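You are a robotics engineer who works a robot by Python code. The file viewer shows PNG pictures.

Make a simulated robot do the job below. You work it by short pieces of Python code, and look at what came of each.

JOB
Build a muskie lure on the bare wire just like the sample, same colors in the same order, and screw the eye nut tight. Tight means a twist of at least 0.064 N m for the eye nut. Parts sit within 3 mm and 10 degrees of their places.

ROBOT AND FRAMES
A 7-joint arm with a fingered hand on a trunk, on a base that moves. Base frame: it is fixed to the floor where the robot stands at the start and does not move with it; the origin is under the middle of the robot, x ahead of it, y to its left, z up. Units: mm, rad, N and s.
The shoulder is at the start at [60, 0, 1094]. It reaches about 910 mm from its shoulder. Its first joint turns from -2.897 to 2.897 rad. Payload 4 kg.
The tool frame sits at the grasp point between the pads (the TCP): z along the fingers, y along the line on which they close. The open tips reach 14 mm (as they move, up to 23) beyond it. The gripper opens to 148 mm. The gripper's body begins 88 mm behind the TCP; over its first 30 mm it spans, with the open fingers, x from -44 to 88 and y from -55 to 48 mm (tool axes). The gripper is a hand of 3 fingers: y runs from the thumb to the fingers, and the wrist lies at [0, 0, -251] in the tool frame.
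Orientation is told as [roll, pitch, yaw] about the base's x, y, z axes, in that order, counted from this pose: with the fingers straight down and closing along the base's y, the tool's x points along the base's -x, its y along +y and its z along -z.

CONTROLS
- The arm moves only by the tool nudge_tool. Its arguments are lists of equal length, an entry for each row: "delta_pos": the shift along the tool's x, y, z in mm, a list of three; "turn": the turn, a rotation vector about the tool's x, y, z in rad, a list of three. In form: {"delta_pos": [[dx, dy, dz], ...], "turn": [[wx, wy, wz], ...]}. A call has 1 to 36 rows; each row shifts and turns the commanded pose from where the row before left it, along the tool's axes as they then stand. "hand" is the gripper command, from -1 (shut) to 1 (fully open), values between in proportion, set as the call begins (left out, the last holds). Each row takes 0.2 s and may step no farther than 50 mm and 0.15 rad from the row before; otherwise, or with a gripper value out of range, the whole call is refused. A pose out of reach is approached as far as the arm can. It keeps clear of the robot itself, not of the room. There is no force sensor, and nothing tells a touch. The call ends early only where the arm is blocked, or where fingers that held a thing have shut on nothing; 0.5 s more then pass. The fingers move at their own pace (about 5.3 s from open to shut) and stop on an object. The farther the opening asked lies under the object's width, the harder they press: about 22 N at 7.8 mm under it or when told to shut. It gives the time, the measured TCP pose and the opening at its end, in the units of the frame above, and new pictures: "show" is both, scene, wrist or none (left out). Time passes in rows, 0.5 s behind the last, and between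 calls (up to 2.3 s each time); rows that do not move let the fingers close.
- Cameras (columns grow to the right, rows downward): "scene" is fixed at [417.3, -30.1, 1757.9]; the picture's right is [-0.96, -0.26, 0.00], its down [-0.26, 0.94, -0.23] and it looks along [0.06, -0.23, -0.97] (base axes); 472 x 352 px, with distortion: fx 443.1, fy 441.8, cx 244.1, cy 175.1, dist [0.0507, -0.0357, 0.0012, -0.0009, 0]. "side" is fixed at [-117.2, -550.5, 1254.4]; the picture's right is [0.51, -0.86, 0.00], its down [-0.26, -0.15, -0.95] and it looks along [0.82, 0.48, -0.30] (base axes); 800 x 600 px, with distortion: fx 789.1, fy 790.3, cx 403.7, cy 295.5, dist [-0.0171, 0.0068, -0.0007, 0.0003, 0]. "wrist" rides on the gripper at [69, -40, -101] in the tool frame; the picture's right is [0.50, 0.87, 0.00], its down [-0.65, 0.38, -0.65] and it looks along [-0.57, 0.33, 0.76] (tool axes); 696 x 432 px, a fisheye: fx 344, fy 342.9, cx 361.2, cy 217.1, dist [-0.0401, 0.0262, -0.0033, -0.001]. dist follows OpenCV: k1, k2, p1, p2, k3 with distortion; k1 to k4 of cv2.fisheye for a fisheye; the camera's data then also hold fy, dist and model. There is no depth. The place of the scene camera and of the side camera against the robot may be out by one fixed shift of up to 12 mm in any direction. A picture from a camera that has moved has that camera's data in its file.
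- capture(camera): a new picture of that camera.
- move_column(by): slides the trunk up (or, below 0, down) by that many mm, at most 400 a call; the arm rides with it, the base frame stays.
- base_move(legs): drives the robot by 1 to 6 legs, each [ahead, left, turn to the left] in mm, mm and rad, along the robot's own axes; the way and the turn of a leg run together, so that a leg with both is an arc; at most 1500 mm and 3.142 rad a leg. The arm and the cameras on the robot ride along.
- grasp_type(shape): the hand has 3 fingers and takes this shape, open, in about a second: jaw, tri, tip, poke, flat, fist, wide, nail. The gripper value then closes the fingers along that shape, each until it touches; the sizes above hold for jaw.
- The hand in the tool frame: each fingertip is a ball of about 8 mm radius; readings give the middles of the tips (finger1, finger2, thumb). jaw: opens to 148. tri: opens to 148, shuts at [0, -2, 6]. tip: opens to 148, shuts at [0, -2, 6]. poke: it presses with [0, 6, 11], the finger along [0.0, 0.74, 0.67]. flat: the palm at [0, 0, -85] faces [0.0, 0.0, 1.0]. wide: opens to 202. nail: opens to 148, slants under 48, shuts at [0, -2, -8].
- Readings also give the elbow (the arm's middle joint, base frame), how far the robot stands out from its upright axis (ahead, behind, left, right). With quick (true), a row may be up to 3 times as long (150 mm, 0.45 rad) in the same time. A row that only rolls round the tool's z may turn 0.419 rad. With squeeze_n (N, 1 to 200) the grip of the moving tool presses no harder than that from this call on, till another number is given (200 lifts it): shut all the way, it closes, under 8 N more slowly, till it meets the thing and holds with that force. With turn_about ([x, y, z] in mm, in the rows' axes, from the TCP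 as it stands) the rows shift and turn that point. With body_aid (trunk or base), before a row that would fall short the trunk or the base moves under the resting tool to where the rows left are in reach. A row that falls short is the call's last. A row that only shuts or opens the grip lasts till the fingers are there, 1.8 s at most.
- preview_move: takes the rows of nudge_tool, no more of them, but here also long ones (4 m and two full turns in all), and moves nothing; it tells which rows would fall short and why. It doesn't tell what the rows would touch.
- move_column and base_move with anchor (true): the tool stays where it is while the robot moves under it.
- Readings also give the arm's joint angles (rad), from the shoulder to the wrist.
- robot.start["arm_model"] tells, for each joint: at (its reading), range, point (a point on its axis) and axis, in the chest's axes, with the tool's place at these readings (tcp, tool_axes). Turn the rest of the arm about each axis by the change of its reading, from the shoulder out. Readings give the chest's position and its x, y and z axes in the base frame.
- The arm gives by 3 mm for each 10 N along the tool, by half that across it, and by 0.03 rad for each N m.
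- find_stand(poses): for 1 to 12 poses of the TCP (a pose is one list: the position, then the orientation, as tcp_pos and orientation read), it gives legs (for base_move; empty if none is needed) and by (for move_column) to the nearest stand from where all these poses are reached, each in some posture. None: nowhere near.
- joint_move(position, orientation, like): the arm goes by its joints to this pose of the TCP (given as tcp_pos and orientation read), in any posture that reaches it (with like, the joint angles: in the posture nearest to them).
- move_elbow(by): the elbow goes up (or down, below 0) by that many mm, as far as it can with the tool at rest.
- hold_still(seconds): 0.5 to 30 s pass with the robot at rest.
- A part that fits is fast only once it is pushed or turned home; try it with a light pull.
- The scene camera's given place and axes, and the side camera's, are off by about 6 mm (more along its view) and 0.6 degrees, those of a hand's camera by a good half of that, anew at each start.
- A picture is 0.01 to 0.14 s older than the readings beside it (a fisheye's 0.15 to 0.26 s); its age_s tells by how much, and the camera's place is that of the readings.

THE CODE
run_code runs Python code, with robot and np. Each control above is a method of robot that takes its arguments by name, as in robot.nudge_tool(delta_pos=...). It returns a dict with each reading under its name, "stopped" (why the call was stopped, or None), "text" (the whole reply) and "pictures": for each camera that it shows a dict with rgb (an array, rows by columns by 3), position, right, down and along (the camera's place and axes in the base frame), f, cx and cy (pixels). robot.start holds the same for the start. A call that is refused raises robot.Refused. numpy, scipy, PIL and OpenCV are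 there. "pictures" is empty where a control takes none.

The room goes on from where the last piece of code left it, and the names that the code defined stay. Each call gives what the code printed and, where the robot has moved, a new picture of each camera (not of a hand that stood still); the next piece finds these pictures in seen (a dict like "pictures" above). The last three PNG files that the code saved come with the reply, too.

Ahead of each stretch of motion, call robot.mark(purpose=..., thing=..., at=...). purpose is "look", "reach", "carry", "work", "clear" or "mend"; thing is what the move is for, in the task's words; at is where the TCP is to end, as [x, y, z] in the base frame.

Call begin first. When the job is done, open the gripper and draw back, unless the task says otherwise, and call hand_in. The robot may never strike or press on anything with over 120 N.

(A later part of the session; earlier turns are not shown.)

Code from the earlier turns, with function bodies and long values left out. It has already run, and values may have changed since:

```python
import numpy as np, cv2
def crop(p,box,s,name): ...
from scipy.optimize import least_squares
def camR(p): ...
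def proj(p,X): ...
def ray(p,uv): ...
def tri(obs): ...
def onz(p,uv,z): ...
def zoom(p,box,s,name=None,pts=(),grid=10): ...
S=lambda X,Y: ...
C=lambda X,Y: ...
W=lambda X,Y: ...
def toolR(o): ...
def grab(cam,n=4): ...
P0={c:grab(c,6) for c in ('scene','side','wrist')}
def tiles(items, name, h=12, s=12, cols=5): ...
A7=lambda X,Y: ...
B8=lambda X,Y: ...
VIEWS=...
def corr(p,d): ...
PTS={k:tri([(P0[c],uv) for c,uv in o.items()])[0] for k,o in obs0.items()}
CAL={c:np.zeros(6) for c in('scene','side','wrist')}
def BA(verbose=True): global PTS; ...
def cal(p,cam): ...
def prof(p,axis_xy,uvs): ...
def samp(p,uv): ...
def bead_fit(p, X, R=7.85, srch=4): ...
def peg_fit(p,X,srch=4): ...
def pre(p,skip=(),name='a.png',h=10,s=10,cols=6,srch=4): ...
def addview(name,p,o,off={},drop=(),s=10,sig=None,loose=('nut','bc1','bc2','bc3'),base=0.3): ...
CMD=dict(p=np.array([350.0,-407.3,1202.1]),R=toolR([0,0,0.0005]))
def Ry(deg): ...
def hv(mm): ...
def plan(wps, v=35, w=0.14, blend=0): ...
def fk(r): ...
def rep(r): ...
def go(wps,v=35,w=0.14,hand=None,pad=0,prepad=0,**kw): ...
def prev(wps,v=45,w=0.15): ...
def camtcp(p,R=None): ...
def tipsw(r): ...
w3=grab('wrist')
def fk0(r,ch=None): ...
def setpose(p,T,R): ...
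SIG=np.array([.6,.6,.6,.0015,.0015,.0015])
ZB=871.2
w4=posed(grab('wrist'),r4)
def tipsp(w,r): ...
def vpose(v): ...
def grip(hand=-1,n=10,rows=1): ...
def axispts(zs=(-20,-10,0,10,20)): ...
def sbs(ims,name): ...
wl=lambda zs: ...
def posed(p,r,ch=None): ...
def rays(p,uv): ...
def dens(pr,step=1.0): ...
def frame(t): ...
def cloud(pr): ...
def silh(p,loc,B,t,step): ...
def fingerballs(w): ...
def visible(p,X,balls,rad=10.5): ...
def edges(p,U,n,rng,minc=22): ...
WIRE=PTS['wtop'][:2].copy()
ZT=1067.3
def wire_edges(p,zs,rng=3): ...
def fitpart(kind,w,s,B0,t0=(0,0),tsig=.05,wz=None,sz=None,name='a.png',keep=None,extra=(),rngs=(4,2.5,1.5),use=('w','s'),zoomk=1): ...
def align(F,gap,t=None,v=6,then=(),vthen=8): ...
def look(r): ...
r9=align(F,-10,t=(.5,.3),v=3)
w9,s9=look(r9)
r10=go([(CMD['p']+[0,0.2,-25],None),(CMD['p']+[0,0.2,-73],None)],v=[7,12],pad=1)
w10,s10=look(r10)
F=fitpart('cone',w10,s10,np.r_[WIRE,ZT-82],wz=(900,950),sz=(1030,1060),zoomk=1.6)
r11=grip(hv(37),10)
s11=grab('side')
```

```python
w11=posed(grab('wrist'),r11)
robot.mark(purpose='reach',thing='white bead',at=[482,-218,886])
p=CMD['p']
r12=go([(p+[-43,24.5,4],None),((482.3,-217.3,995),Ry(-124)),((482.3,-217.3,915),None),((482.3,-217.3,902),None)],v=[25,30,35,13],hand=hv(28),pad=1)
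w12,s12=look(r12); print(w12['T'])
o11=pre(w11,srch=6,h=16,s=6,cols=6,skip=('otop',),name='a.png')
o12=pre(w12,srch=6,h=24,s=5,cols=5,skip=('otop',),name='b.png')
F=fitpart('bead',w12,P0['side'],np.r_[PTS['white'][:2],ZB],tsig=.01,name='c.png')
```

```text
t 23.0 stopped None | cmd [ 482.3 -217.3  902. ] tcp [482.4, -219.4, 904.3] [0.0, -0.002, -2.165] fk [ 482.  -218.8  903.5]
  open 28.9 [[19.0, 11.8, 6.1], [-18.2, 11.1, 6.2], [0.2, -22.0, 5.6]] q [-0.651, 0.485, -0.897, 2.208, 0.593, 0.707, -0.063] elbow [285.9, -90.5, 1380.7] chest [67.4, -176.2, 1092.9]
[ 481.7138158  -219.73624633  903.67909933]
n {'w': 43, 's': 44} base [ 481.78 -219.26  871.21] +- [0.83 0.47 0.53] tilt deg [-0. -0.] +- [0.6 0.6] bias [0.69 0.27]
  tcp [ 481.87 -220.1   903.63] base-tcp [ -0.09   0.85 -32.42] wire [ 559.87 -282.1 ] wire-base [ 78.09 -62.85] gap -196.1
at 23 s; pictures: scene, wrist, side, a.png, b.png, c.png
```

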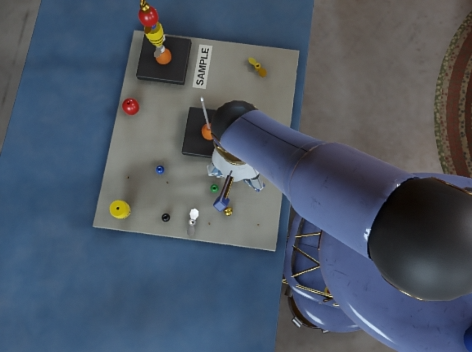

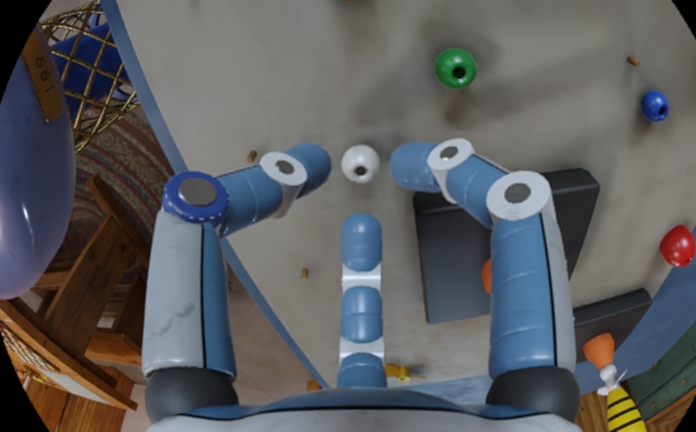

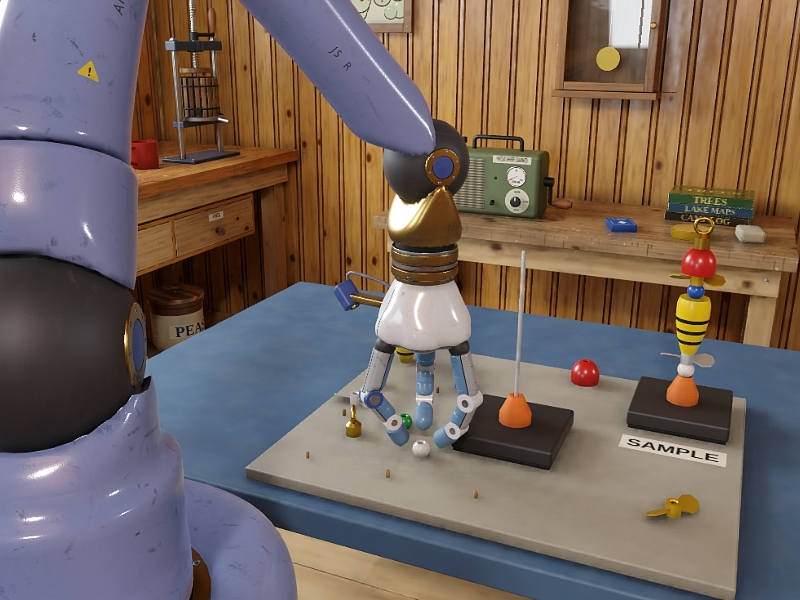

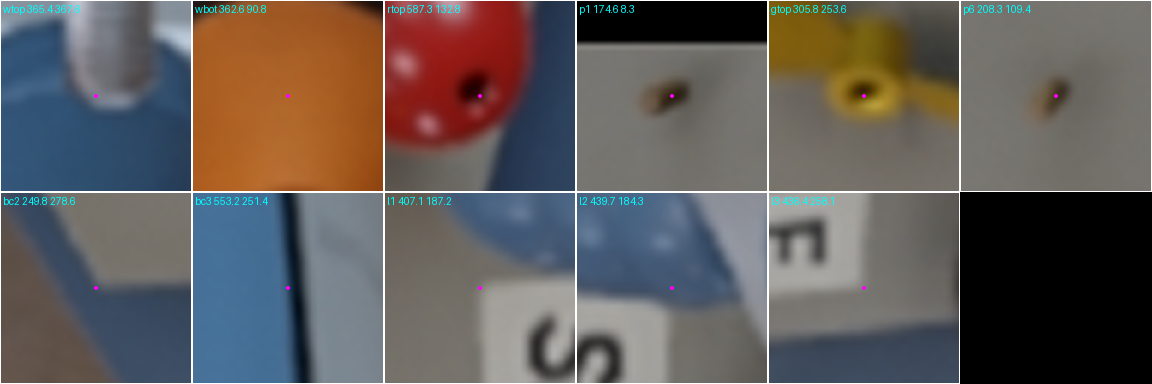

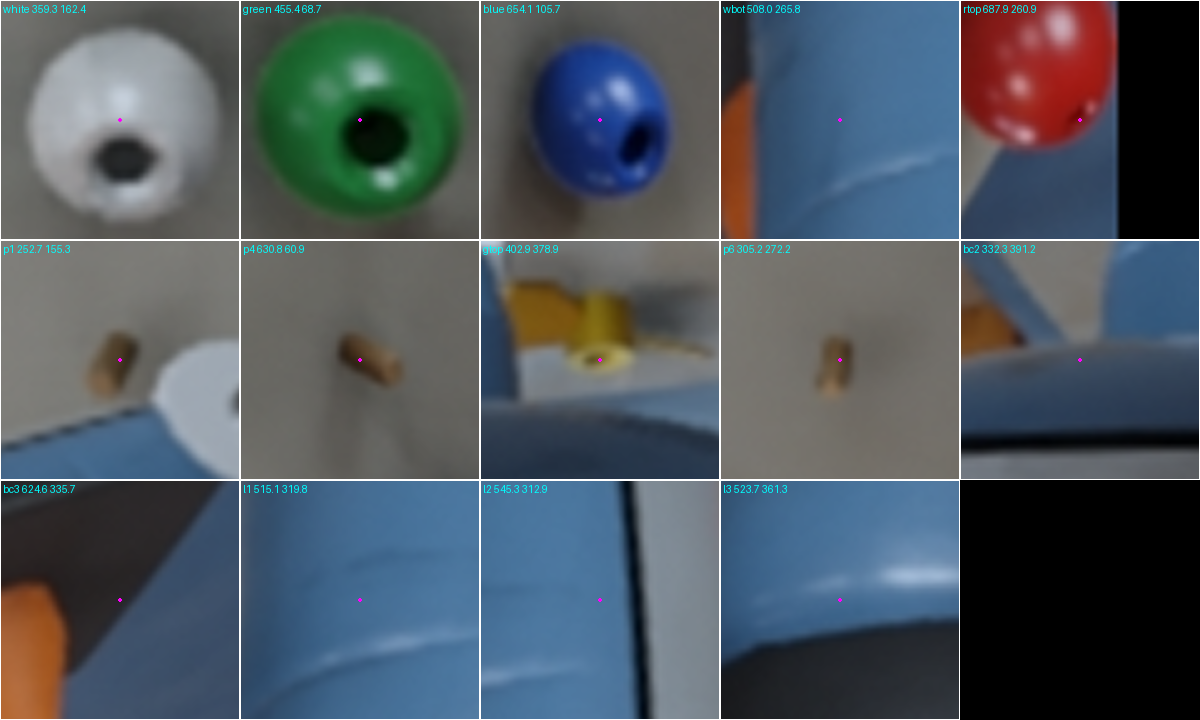

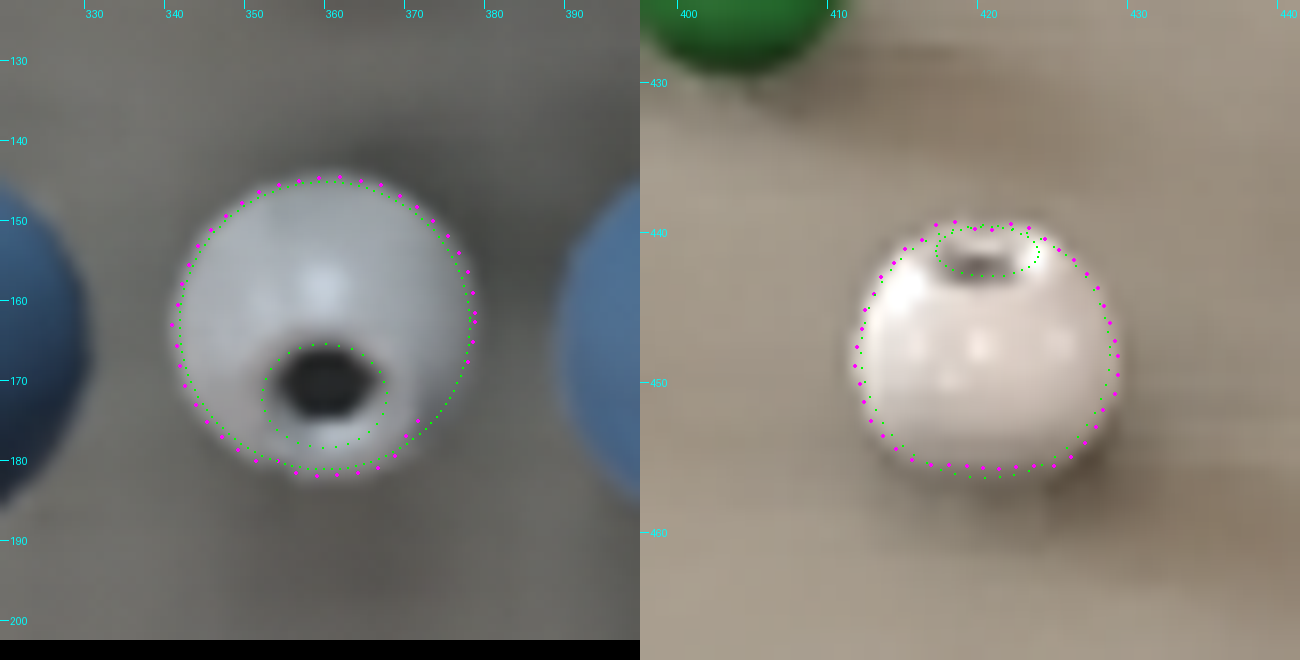

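```python
SG=SIG*np.array([1.6,1.6,1.6,1.3,1.3,1.3])
addview('w11',w11,o11,s=6,off=dict(wtop=(17,-16),rtop=(-4,-3),gtop=(2,0),bc2=(0,2),l1=(-1,-5),l3=(-2,0),p1=(-6,2),p6=(-5,4)),sig=SG,base=.35,loose=('wtop','bc2'))
VIEWS['w11']['obs']['wtop']=(VIEWS['w11']['obs']['wtop'][0],1.5)
addview('w12',w12,o12,s=5,off=dict(white=(4,4),p1=(-8,4),p4=(10,0),p6=(-4,6),gtop=(0,-2),green=(0,-3)),sig=SG,base=.4)
BA()
T,R=vpose('w12'); print(T,R[:,2],PTS['white']-T)
```

```text
scene rms 0.21 []
side rms 0.19 []
w0 rms 0.16 []
w1 rms 0.26 [('white', [-0.8, -0.6])]
w2 rms 0.24 []
w3 rms 0.17 []
w4 rms 0.16 []
w11 rms 0.35 []
w12 rms 0.13 []
scene [-3.   6.8 18.1] [-0.0123 -0.0001  0.0112] sd [2.1 1.8 1.7]
side [-0.4  0.7  5.6] [-0.004   0.0018 -0.007 ] sd [1.5 1.  1.2]
wrist [ 0.2  1.8 -3.1] [0.0056 0.0006 0.003 ] sd [0.4 0.6 0.7]
w0 [-0.5  -0.22 -0.44] [ 0.0002 -0.0006 -0.0001]
w1 [ 0.37  0.12 -0.2 ] [0.0005 0.0007 0.0005]
w2 [ 0.08 -0.33  0.28] [-0.0006 -0.0005 -0.0036]
w3 [-0.14 -0.55 -0.3 ] [ 0.0008  0.     -0.0007]
tool [0. 0. 0.] [-0.  0. -0.]
w4 [-0.04  0.2   0.52] [-0.0001 -0.0006  0.0018]
w11 [-0.36  0.32 -0.7 ] [0.0006 0.0006 0.0012]
w12 [ 0.23 -0.16 -0.09] [-0.0003  0.0001  0.0006]
white [ 481.9 -218.8  878.1] [0.5 0.5 0.9]
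green [ 522.5 -176.4  878. ] [0.5 0.5 0.9]
blue [ 637.5 -185.8  878. ] [0.7 0.7 0.9]
black [598.2 -96.8 878. ] [0.8 0.8 0.9]
wtop [ 559.9 -282.2 1065.5] [0.5 0.5 0.8]
wbot [ 560.1 -282.2  890.3] [0.5 0.5 0.9]
otop [ 648.  -340.   898.3] [0.6 0.6 0.9]
ytop [677.5 -86.9 930.8] [1.  0.9 1. ]
rtop [ 733.9 -298.4  897.5] [0.8 0.8 1. ]
stop [ 544.8 -101.1  882.9] [0.8 0.7 0.9]
p1 [ 431.3 -212.6  873.9] [0.5 0.5 0.9]
p2 [ 421.2 -128.6  874. ] [0.7 0.6 0.9]
p3 [ 514.1 -107.1  874. ] [0.7 0.7 0.9]
p4 [ 617.1 -165.1  873.9] [0.7 0.7 0.9]
p5 [ 695.9 -155.6  874. ] [0.9 0.9 0.9]
nut [ 484.8 -138.6  874.9] [1.  0.8 1.2]
gtop [ 504.4 -451.7  882.9] [0.5 0.5 0.9]
p6 [ 441.7 -296.9  873.8] [0.4 0.4 0.9]
bc1 [376.6 -88.8 870.6] [0.9 0.8 1. ]
bc2 [ 427.2 -514.   870.9] [0.7 0.8 1. ]
bc3 [ 784.2 -471.   870.7] [1. 1. 1.]
l1 [ 598.1 -378.4  870.8] [0.5 0.6 0.9]
l2 [ 626.2 -374.9  870.9] [0.6 0.6 0.9]
l3 [ 638.5 -474.6  871.1] [0.7 0.7 0.9]
[ 481.96803458 -219.60781581  903.66947989] [-2.66053946e-04 -1.70989087e-03 -9.99998503e-01] [ -0.03383791   0.84403296 -25.52645573]
at 23 s; pictures: none, as the robot has not moved
```

```python
ZB=870.8; WIRE=np.array([560.0,-282.4]); ZT=1067.0
r13=go([(CMD['p']+[0,1.2,-18],None)],v=9,pad=1); w13,s13=look(r13); print(w13['T'])
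def pnp(w,ob):
    def f(x): return np.r_[np.concatenate([(proj(corr(w,CAL['wrist']+x),PTS[k])[0]-uv)/.4 for k,uv in ob.items()]),x/SG]
    x=least_squares(f,np.zeros(6),x_scale=SG,loss='soft_l1',f_scale=2).x; print('res',(f(x)[:-6]*.4).round(1)); return camtcp(corr(w,x))
q=cal(w13,'wrist'); ob={k:bead_fit(q,PTS[k],R=8.15 if k=='white' else 8,srch=5) for k in('white','green','blue')}
tiles([(k,w13,uv) for k,uv in ob.items()],'b.png',h=30,s=5)
T,R=pnp(w13,ob); print(T,PTS['white']-T)
sbs([zoom(w13,(300,125,420,245),6,pts=axispts()),zoom(s13,(385,410,460,480),10)],'a.png')
```

```text
t 24.1 stopped None | cmd [ 482.3 -216.1  884. ] tcp [481.4, -217.1, 887.7] [0.001, -0.002, -2.165] fk [ 481.4 -217.1  885.4]
  open 29.1 [[19.0, 11.8, 6.1], [-18.2, 11.1, 6.2], [0.2, -22.0, 5.6]] q [-0.611, 0.522, -0.843, 2.22, 0.646, 0.661, -0.099] elbow [299.5, -90.2, 1375.0] chest [67.0, -176.4, 1093.0]
[ 481.5799233  -217.39091854  885.95425352]
res [-0.1 -0.2  0.1  0.4  0.1 -0.2]
[ 481.61508161 -217.90633776  886.36531043] [ 0.31911506 -0.85744509 -8.22228626]
at 24 s; pictures: scene, wrist, side, b.png, a.png
```

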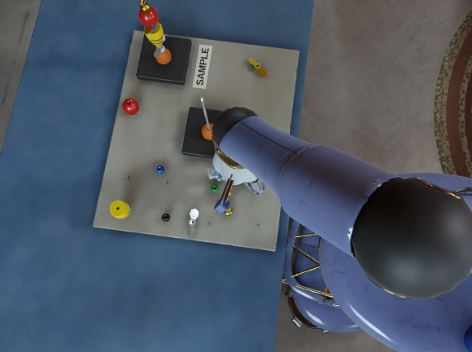

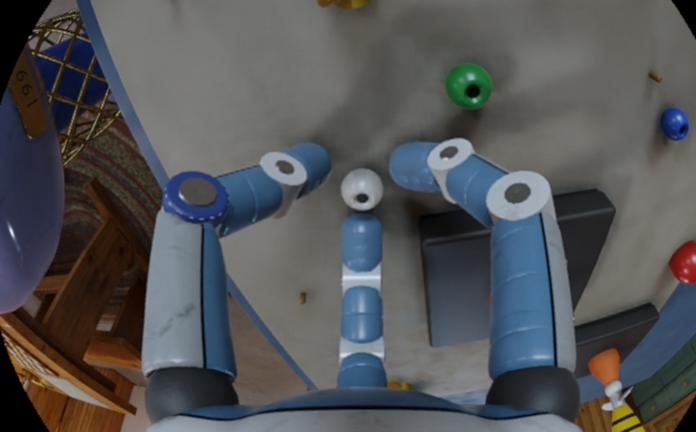

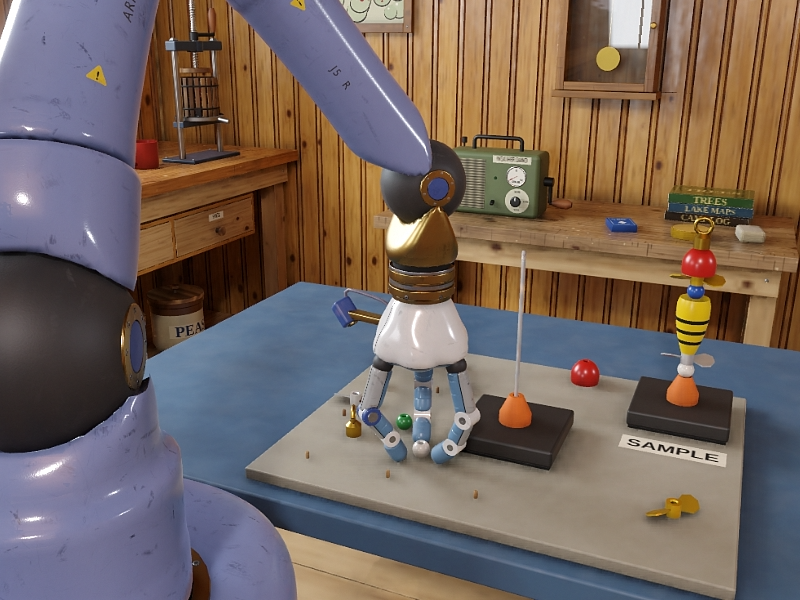

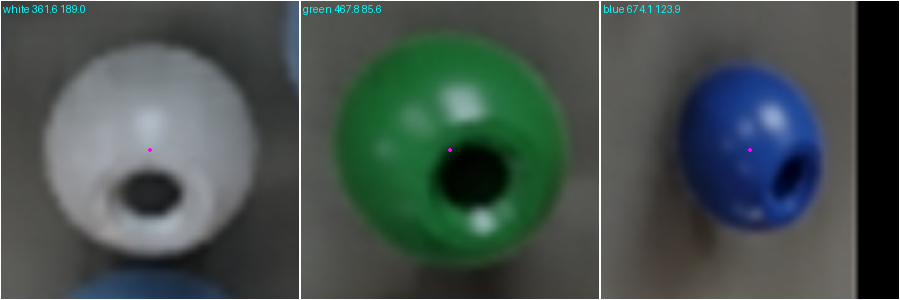

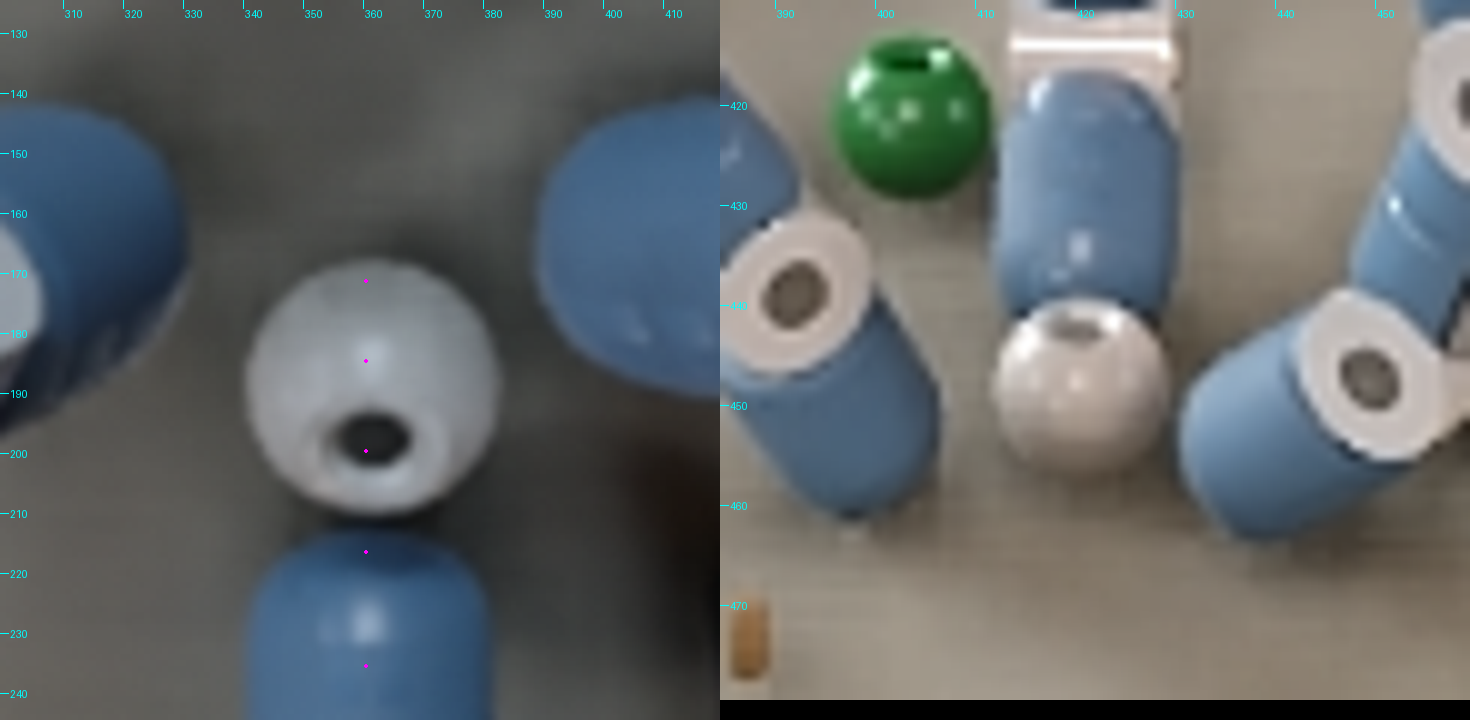

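```python
r14=grip(-1,7); w14,s14=look(r14)
sbs([zoom(w14,(300,125,420,245),6,pts=axispts()),zoom(s14,(385,410,460,480),10)],'a.png')
```

```text
t 25.7 stopped None | cmd [ 482.3 -216.1  884. ] tcp [482.9, -216.0, 885.7] [0.0, -0.002, -2.165] fk [ 481.3 -215.7  884.9]
  open 14.9 [[10.5, 6.8, 5.8], [-12.4, 7.0, 5.1], [-0.4, -14.5, 4.4]] q [-0.611, 0.522, -0.841, 2.22, 0.648, 0.663, -0.101] elbow [299.5, -90.2, 1375.0] chest [67.2, -176.3, 1092.8]
at 26 s; pictures: scene, wrist, side, a.png
```

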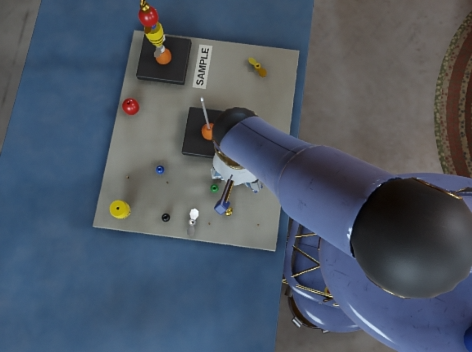

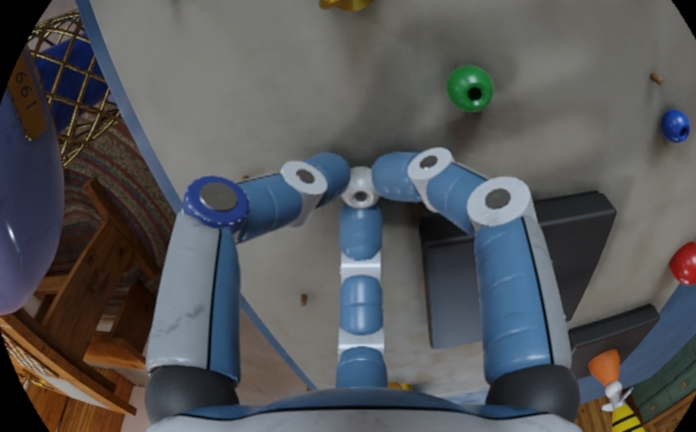

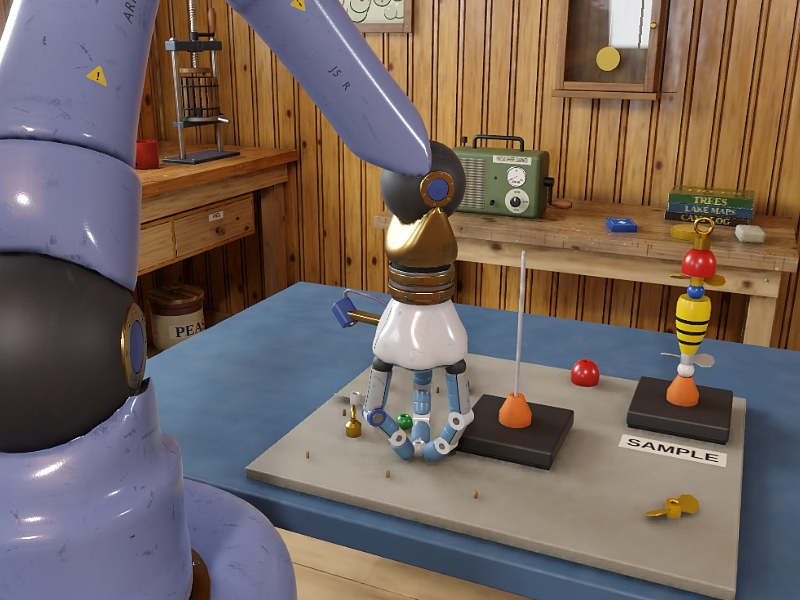

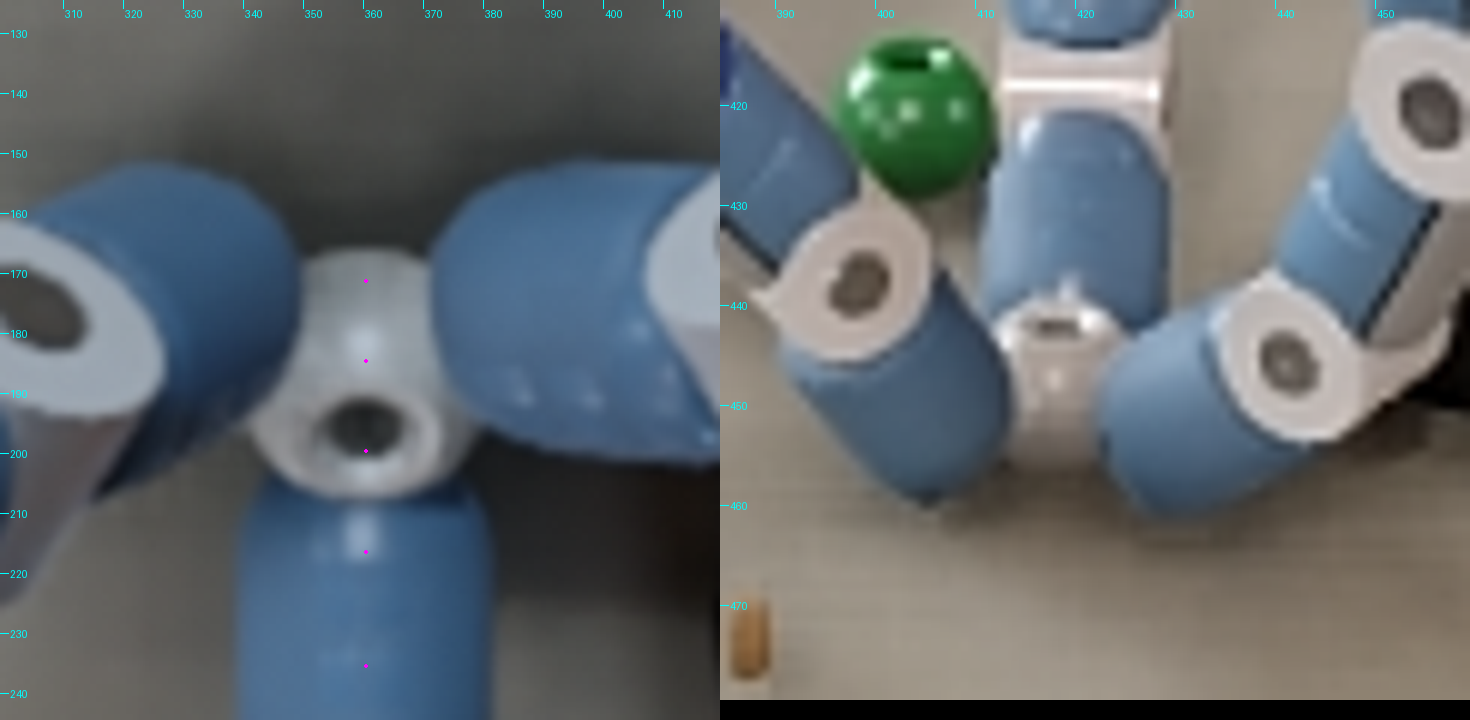

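```python
robot.mark(purpose='carry',thing='white bead',at=[560,-282,1000])
p=CMD['p']
r15=go([(p+[0,0,15],None),((492,-226,1075),None),((510,-241,1099),None),((552,-275,1099),Ry(-120)),((560.5,-282.0,1085.5),None)],v=[10,42,30,25,10],pad=1)
w15,s15=look(r15)
F=fitpart('bead',w15,s15,w15['T']+[0,0,-15.5],tsig=.01,wz=(950,1050),sz=(1030,1058),zoomk=1.3)
```

```text
t 28.5 stopped None | cmd [ 560.5 -282.  1085.5] tcp [560.7, -282.2, 1088.8] [-0.002, 0.0, -2.098] fk [ 560.2 -281.9 1086.9]
  open 14.8 [[10.5, 6.8, 5.8], [-12.4, 7.0, 5.1], [-0.4, -14.5, 4.4]] q [-0.538, 0.45, -1.049, 1.616, 0.4, 1.314, -0.045] elbow [283.9, -121.3, 1387.6] chest [67.4, -176.4, 1092.9]
n {'w': 16, 's': 16} base [ 559.48 -282.49 1072.59] +- [0.35 0.41 0.15] tilt deg [ 0. -0.] +- [0.6 0.6] bias [0.68 0.13]
  tcp [ 560.   -283.2  1087.41] base-tcp [ -0.52   0.71 -14.83] wire [ 560.1  -282.81] wire-base [ 0.61 -0.32] gap 5.6
at 29 s; pictures: scene, wrist, side, a.png
```

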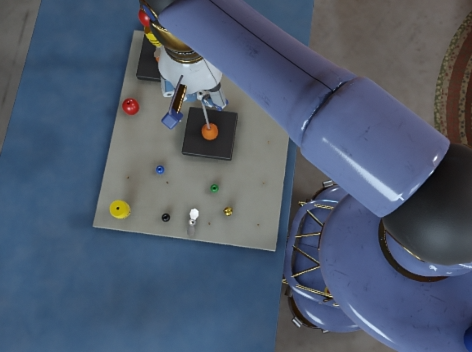

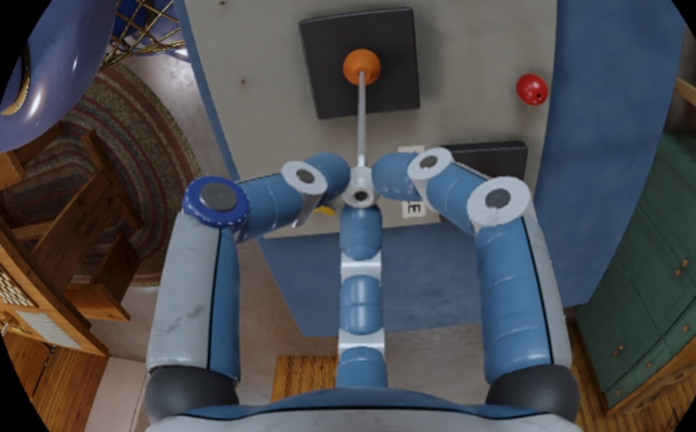

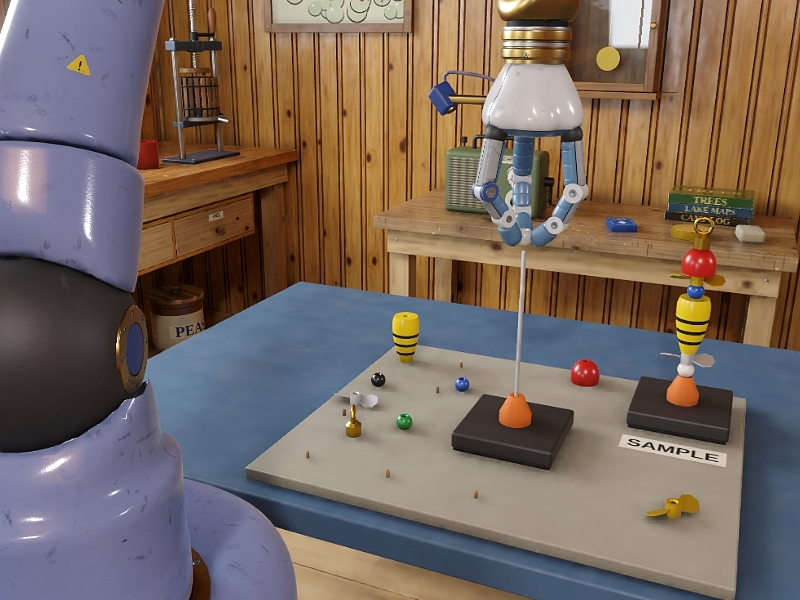

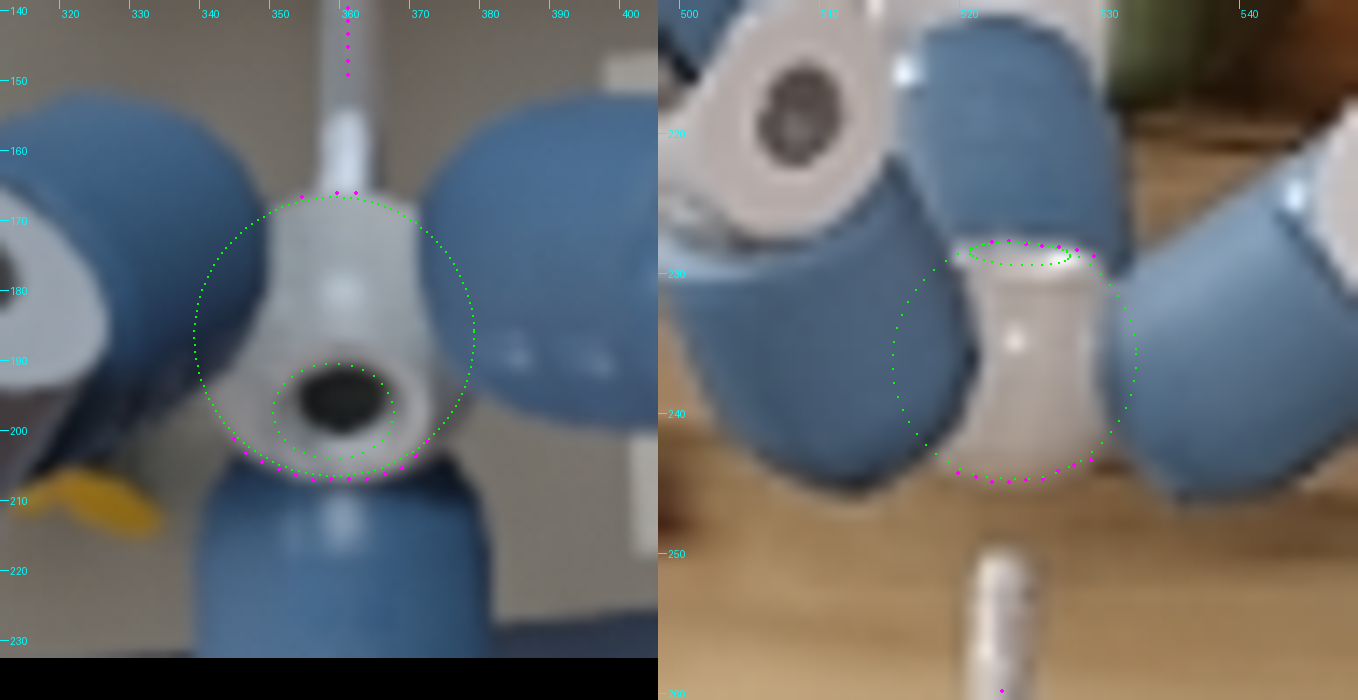

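```python
r16=go([(CMD['p']+[.45,0,-3],None),(CMD['p']+[.45,0,-12],None)],v=3.5,pad=1); w16,s16=look(r16)
F=fitpart('bead',w16,s16,w16['T']+[0,0,-15.2],tsig=.01,wz=(950,1040),sz=(1020,1050),zoomk=1.3)
```

```text
t 30.0 stopped None | cmd [ 561.  -282.  1073.5] tcp [559.4, -282.5, 1076.2] [0.0, 0.0, -2.098] fk [ 560.2 -281.8 1074.5]
  open 14.7 [[11.7, 6.1, 5.5], [-12.4, 7.0, 5.1], [-0.4, -14.5, 4.4]] q [-0.548, 0.469, -1.063, 1.644, 0.424, 1.285, -0.066] elbow [286.6, -115.1, 1385.3] chest [67.4, -176.4, 1092.8]
n {'w': 19, 's': 15} base [ 560.25 -281.65 1059.67] +- [0.34 0.61 0.16] tilt deg [0. 0.] +- [0.6 0.6] bias [0.68 0.21]
  tcp [ 560.67 -282.24 1074.63] base-tcp [ -0.42   0.58 -14.95] wire [ 560.02 -283.  ] wire-base [-0.23 -1.34] gap -7.3
at 30 s; pictures: scene, wrist, side, a.png
```

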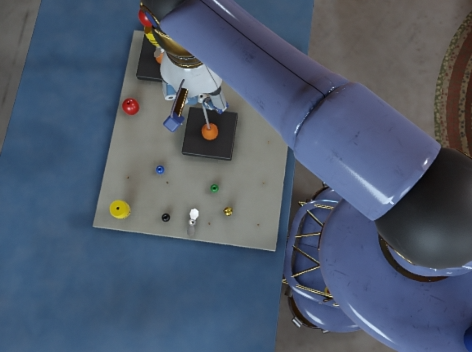

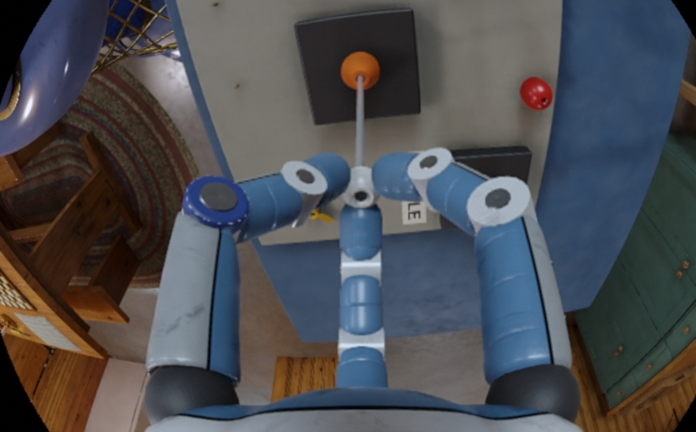

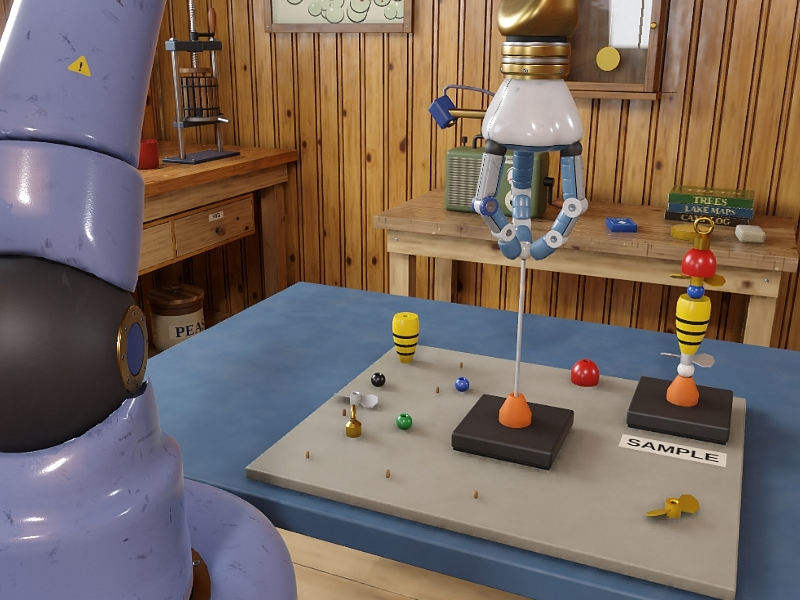

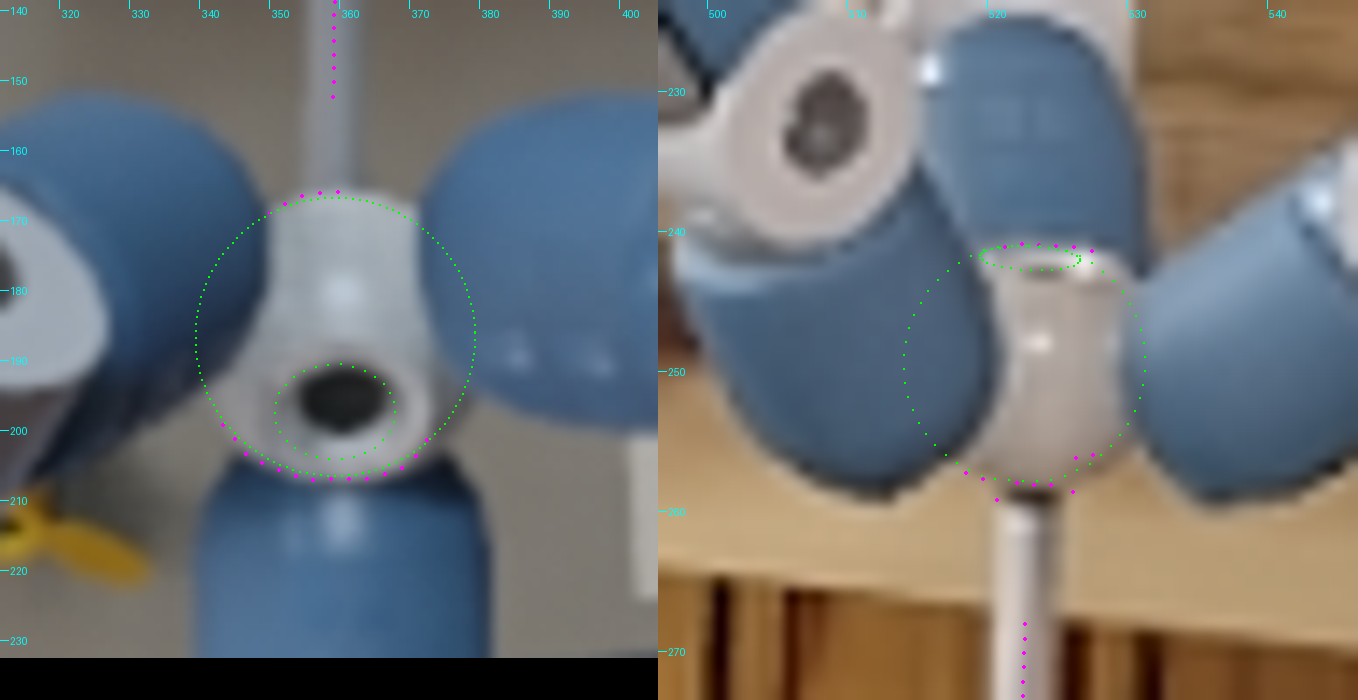

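```python
r17=go([(CMD['p']+[-.3,.4,-15],None),(CMD['p']+[-.3,.6,-74],None)],v=[7,12]); w17,s17=look(r17)
robot.mark(purpose='clear',thing='white bead',at=[560,-282,1000])
r18=grip(hv(30),7); w18,s18=look(r18)
def wirepos(s,z0=940,z1=1060):
    S_=cal(s,'side'); e,n,z=wire_edges(S_,np.arange(z0,z1,1.),2); off=e[:,0]-proj(S_,np.c_[np.tile(WIRE,(len(z),1)),z])[:,0]
    return [(a,round(float(np.median(off[(z>=a)&(z<a+20)])),2)) for a in range(z0,z1,20) if ((z>=a)&(z<a+20)).sum()>3]
for nm,s in (('start',P0['side']),('s11',s11),('s15',s15),('s16',s16),('s17',s17),('s18',s18)): print(nm,wirepos(s))
zoom(s18,(440,220,600,470),4,'a.png')
```

```text
t 32.2 stopped None | cmd [ 560.7 -281.4  999.5] tcp [560.8, -281.2, 1001.1] [-0.002, 0.0, -2.098] fk [ 561.1 -281.8  999.6]
  open 14.6 [[10.8, 7.3, 4.9], [-12.6, 6.1, 5.3], [-0.4, -14.5, 4.4]] q [-0.494, 0.546, -0.976, 1.775, 0.504, 1.096, -0.129] elbow [313.1, -112.5, 1373.0] chest [67.5, -176.4, 1092.8]
t 33.6 stopped None | cmd [ 560.7 -281.4  999.5] tcp [560.8, -281.2, 1001.4] [0.0, 0.0, -2.098] fk [ 561.  -282.3  999.7]
  open 31.7 [[19.6, 11.6, 5.0], [-20.4, 10.7, 5.0], [0.7, -23.2, 4.2]] q [-0.494, 0.546, -0.977, 1.775, 0.504, 1.096, -0.129] elbow [313.1, -112.5, 1373.0] chest [67.5, -176.4, 1092.8]
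start [(940, -0.22), (960, 0.13), (980, -0.05), (1000, 0.54), (1020, 0.58), (1040, -0.21)]
s11 [(940, -0.3), (960, 0.33), (980, 0.09), (1000, 0.59), (1020, 0.72), (1040, 0.42)]
s15 [(940, 0.34), (960, 0.3), (980, 0.15), (1000, 0.57), (1020, 0.7), (1040, 0.4)]
s16 [(940, 0.4), (960, 0.32), (980, 0.14), (1000, 0.61), (1020, 0.7), (1040, 0.45)]
s17 [(940, -0.31), (960, 0.28), (980, 0.12), (1000, 0.16), (1020, 0.47), (1040, 0.76)]
s18 [(940, -0.32), (960, 0.33), (980, 0.12), (1000, 0.31), (1020, 0.64), (1040, 0.45)]
at 34 s; pictures: scene, wrist, side, a.png
```

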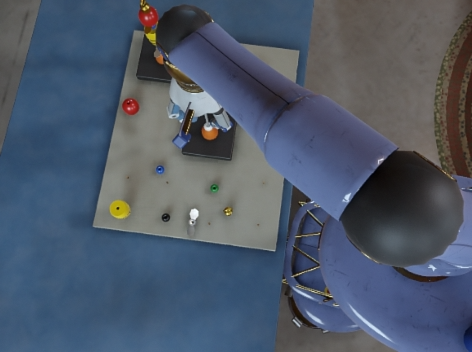

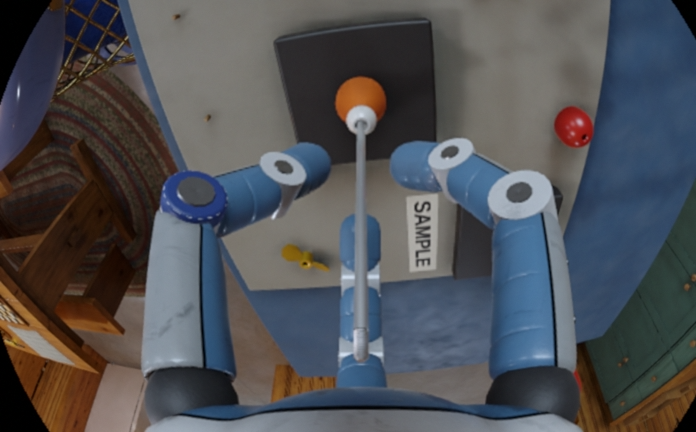

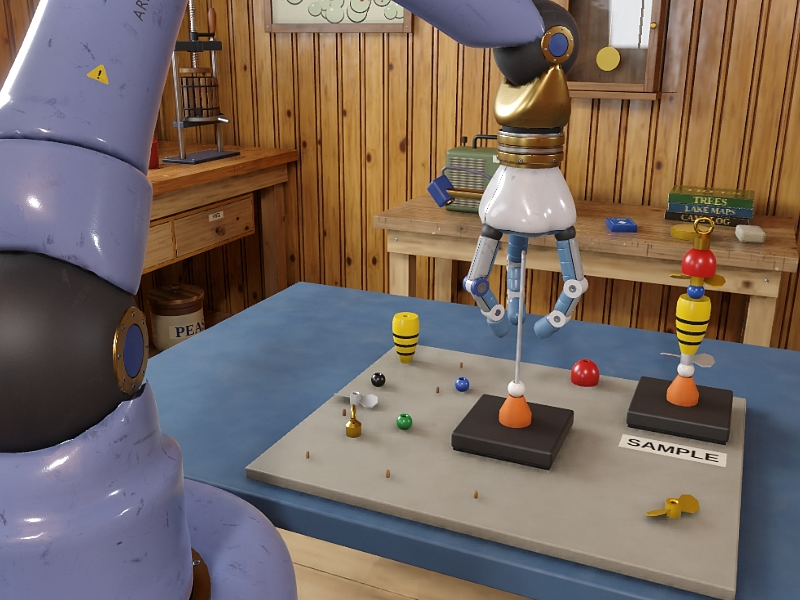

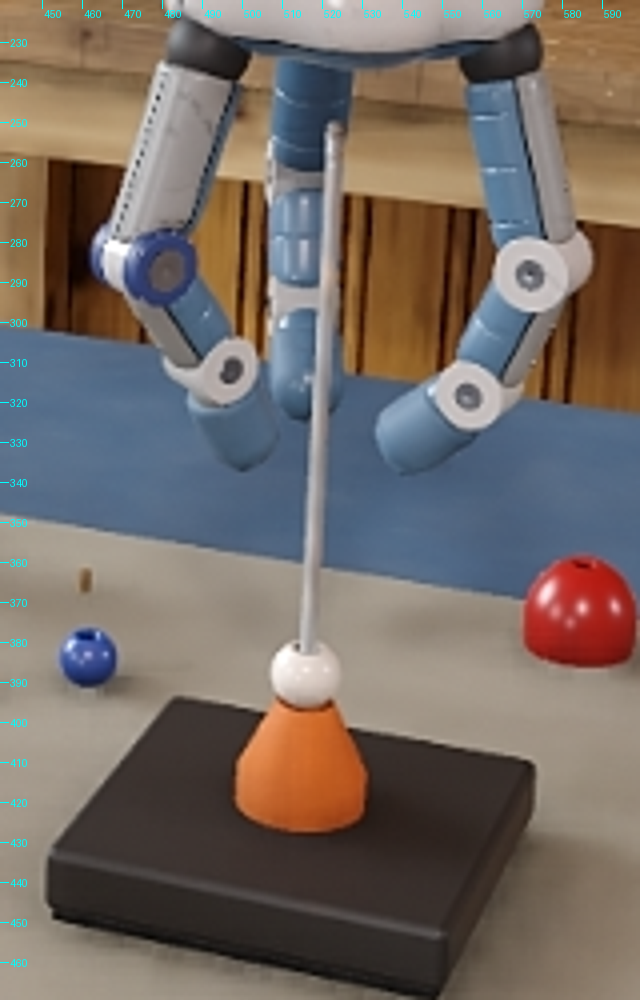

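```python
sd_=cal(P0['side'],'side'); sc=cal(P0['scene'],'scene')
G=lambda X,Y:(X/10+635-.5,(Y-700)/10+480-.5)
vs=[G(*q) for q in [(467,847),(553,847),(630,905),(648,990),(585,1035),(438,888),(462,1018)]]
def bp(p,uv,hub,psi,phi):
    a=np.array([np.cos(psi),np.sin(psi),0]); b=np.cross([0,0,1],a)*np.cos(phi)+np.array([0,0,np.sin(phi)]); n=np.cross(a,b)
    o,d=ray(p,uv); X=o+d*((hub-o)@n)/(d@n)-hub; return np.array([X@a,X@b])
hubg=PTS['gtop']-[0,0,6]; hubs=PTS['stop']-[0,0,6]
for uv in [(248.6,57.4),(264.6,76.2)]:
    d=onz(sc,uv,hubg[2])-hubg; print(d.round(1),np.degrees(np.arctan2(d[1],d[0])))
for uv in [C(459,832),C(444,944)]:
    d=onz(sc,uv,hubs[2])-hubs; print(d.round(1),np.degrees(np.arctan2(d[1],d[0])))
for phi in (20,25,30,35):
    print(phi,[bp(sd_,uv,hubg,np.radians(-35),np.radians(phi)).round(1).tolist() for uv in vs])
    print('   ',[bp(sd_,B8(*q),hubs,np.radians(-83),np.radians(phi)).round(1).tolist() for q in [(295,765),(370,752),(418,770),(427,820),(383,862),(322,862),(280,820)]])
ims=[]
for w in (w3,w4,w11,w18):
    c=proj(cal(w,'wrist'),hubg)[0]; ims.append(zoom(w,(c[0]-35,c[1]-25,c[0]+35,c[1]+25),10))
sbs(ims[:2],'a.png'); sbs(ims[2:],'b.png')
```

```text
[ 22.6 -15.8   0. ] -34.85697171693021
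[-20.6  17.4   0. ] 139.7806503274534
[  4.7 -27.8   0. ] -80.41754487828504
[-3.5 26.5  0. ] 97.5476279783022
20 [[17.9, 9.6], [25.8, 7.3], [28.4, 0.0], [23.6, -8.0], [14.6, -10.2], [12.2, 6.7], [4.9, -5.5]]
    [[5.0, 5.5], [14.2, 10.5], [22.3, 9.0], [27.5, 0.3], [24.9, -8.7], [16.7, -10.9], [7.5, -5.0]]
25 [[17.2, 9.2], [25.2, 7.0], [28.4, 0.0], [24.2, -7.7], [15.4, -9.8], [11.7, 6.4], [5.4, -5.3]]
    [[5.3, 5.1], [14.7, 9.8], [22.7, 8.3], [27.5, 0.3], [24.5, -8.1], [16.2, -10.1], [7.3, -4.6]]
30 [[16.5, 8.9], [24.7, 6.8], [28.4, 0.0], [24.8, -7.4], [16.2, -9.5], [11.3, 6.1], [5.7, -5.1]]
    [[5.5, 4.8], [15.2, 9.2], [23.0, 7.8], [27.5, 0.3], [24.1, -7.6], [15.7, -9.6], [7.1, -4.3]]
35 [[15.8, 8.6], [24.2, 6.6], [28.4, 0.0], [25.4, -7.2], [16.9, -9.3], [10.8, 6.0], [6.1, -5.0]]
    [[5.7, 4.6], [15.6, 8.8], [23.4, 7.5], [27.5, 0.2], [23.8, -7.3], [15.3, -9.1], [6.9, -4.1]]
at 34 s; pictures: a.png, b.png
```

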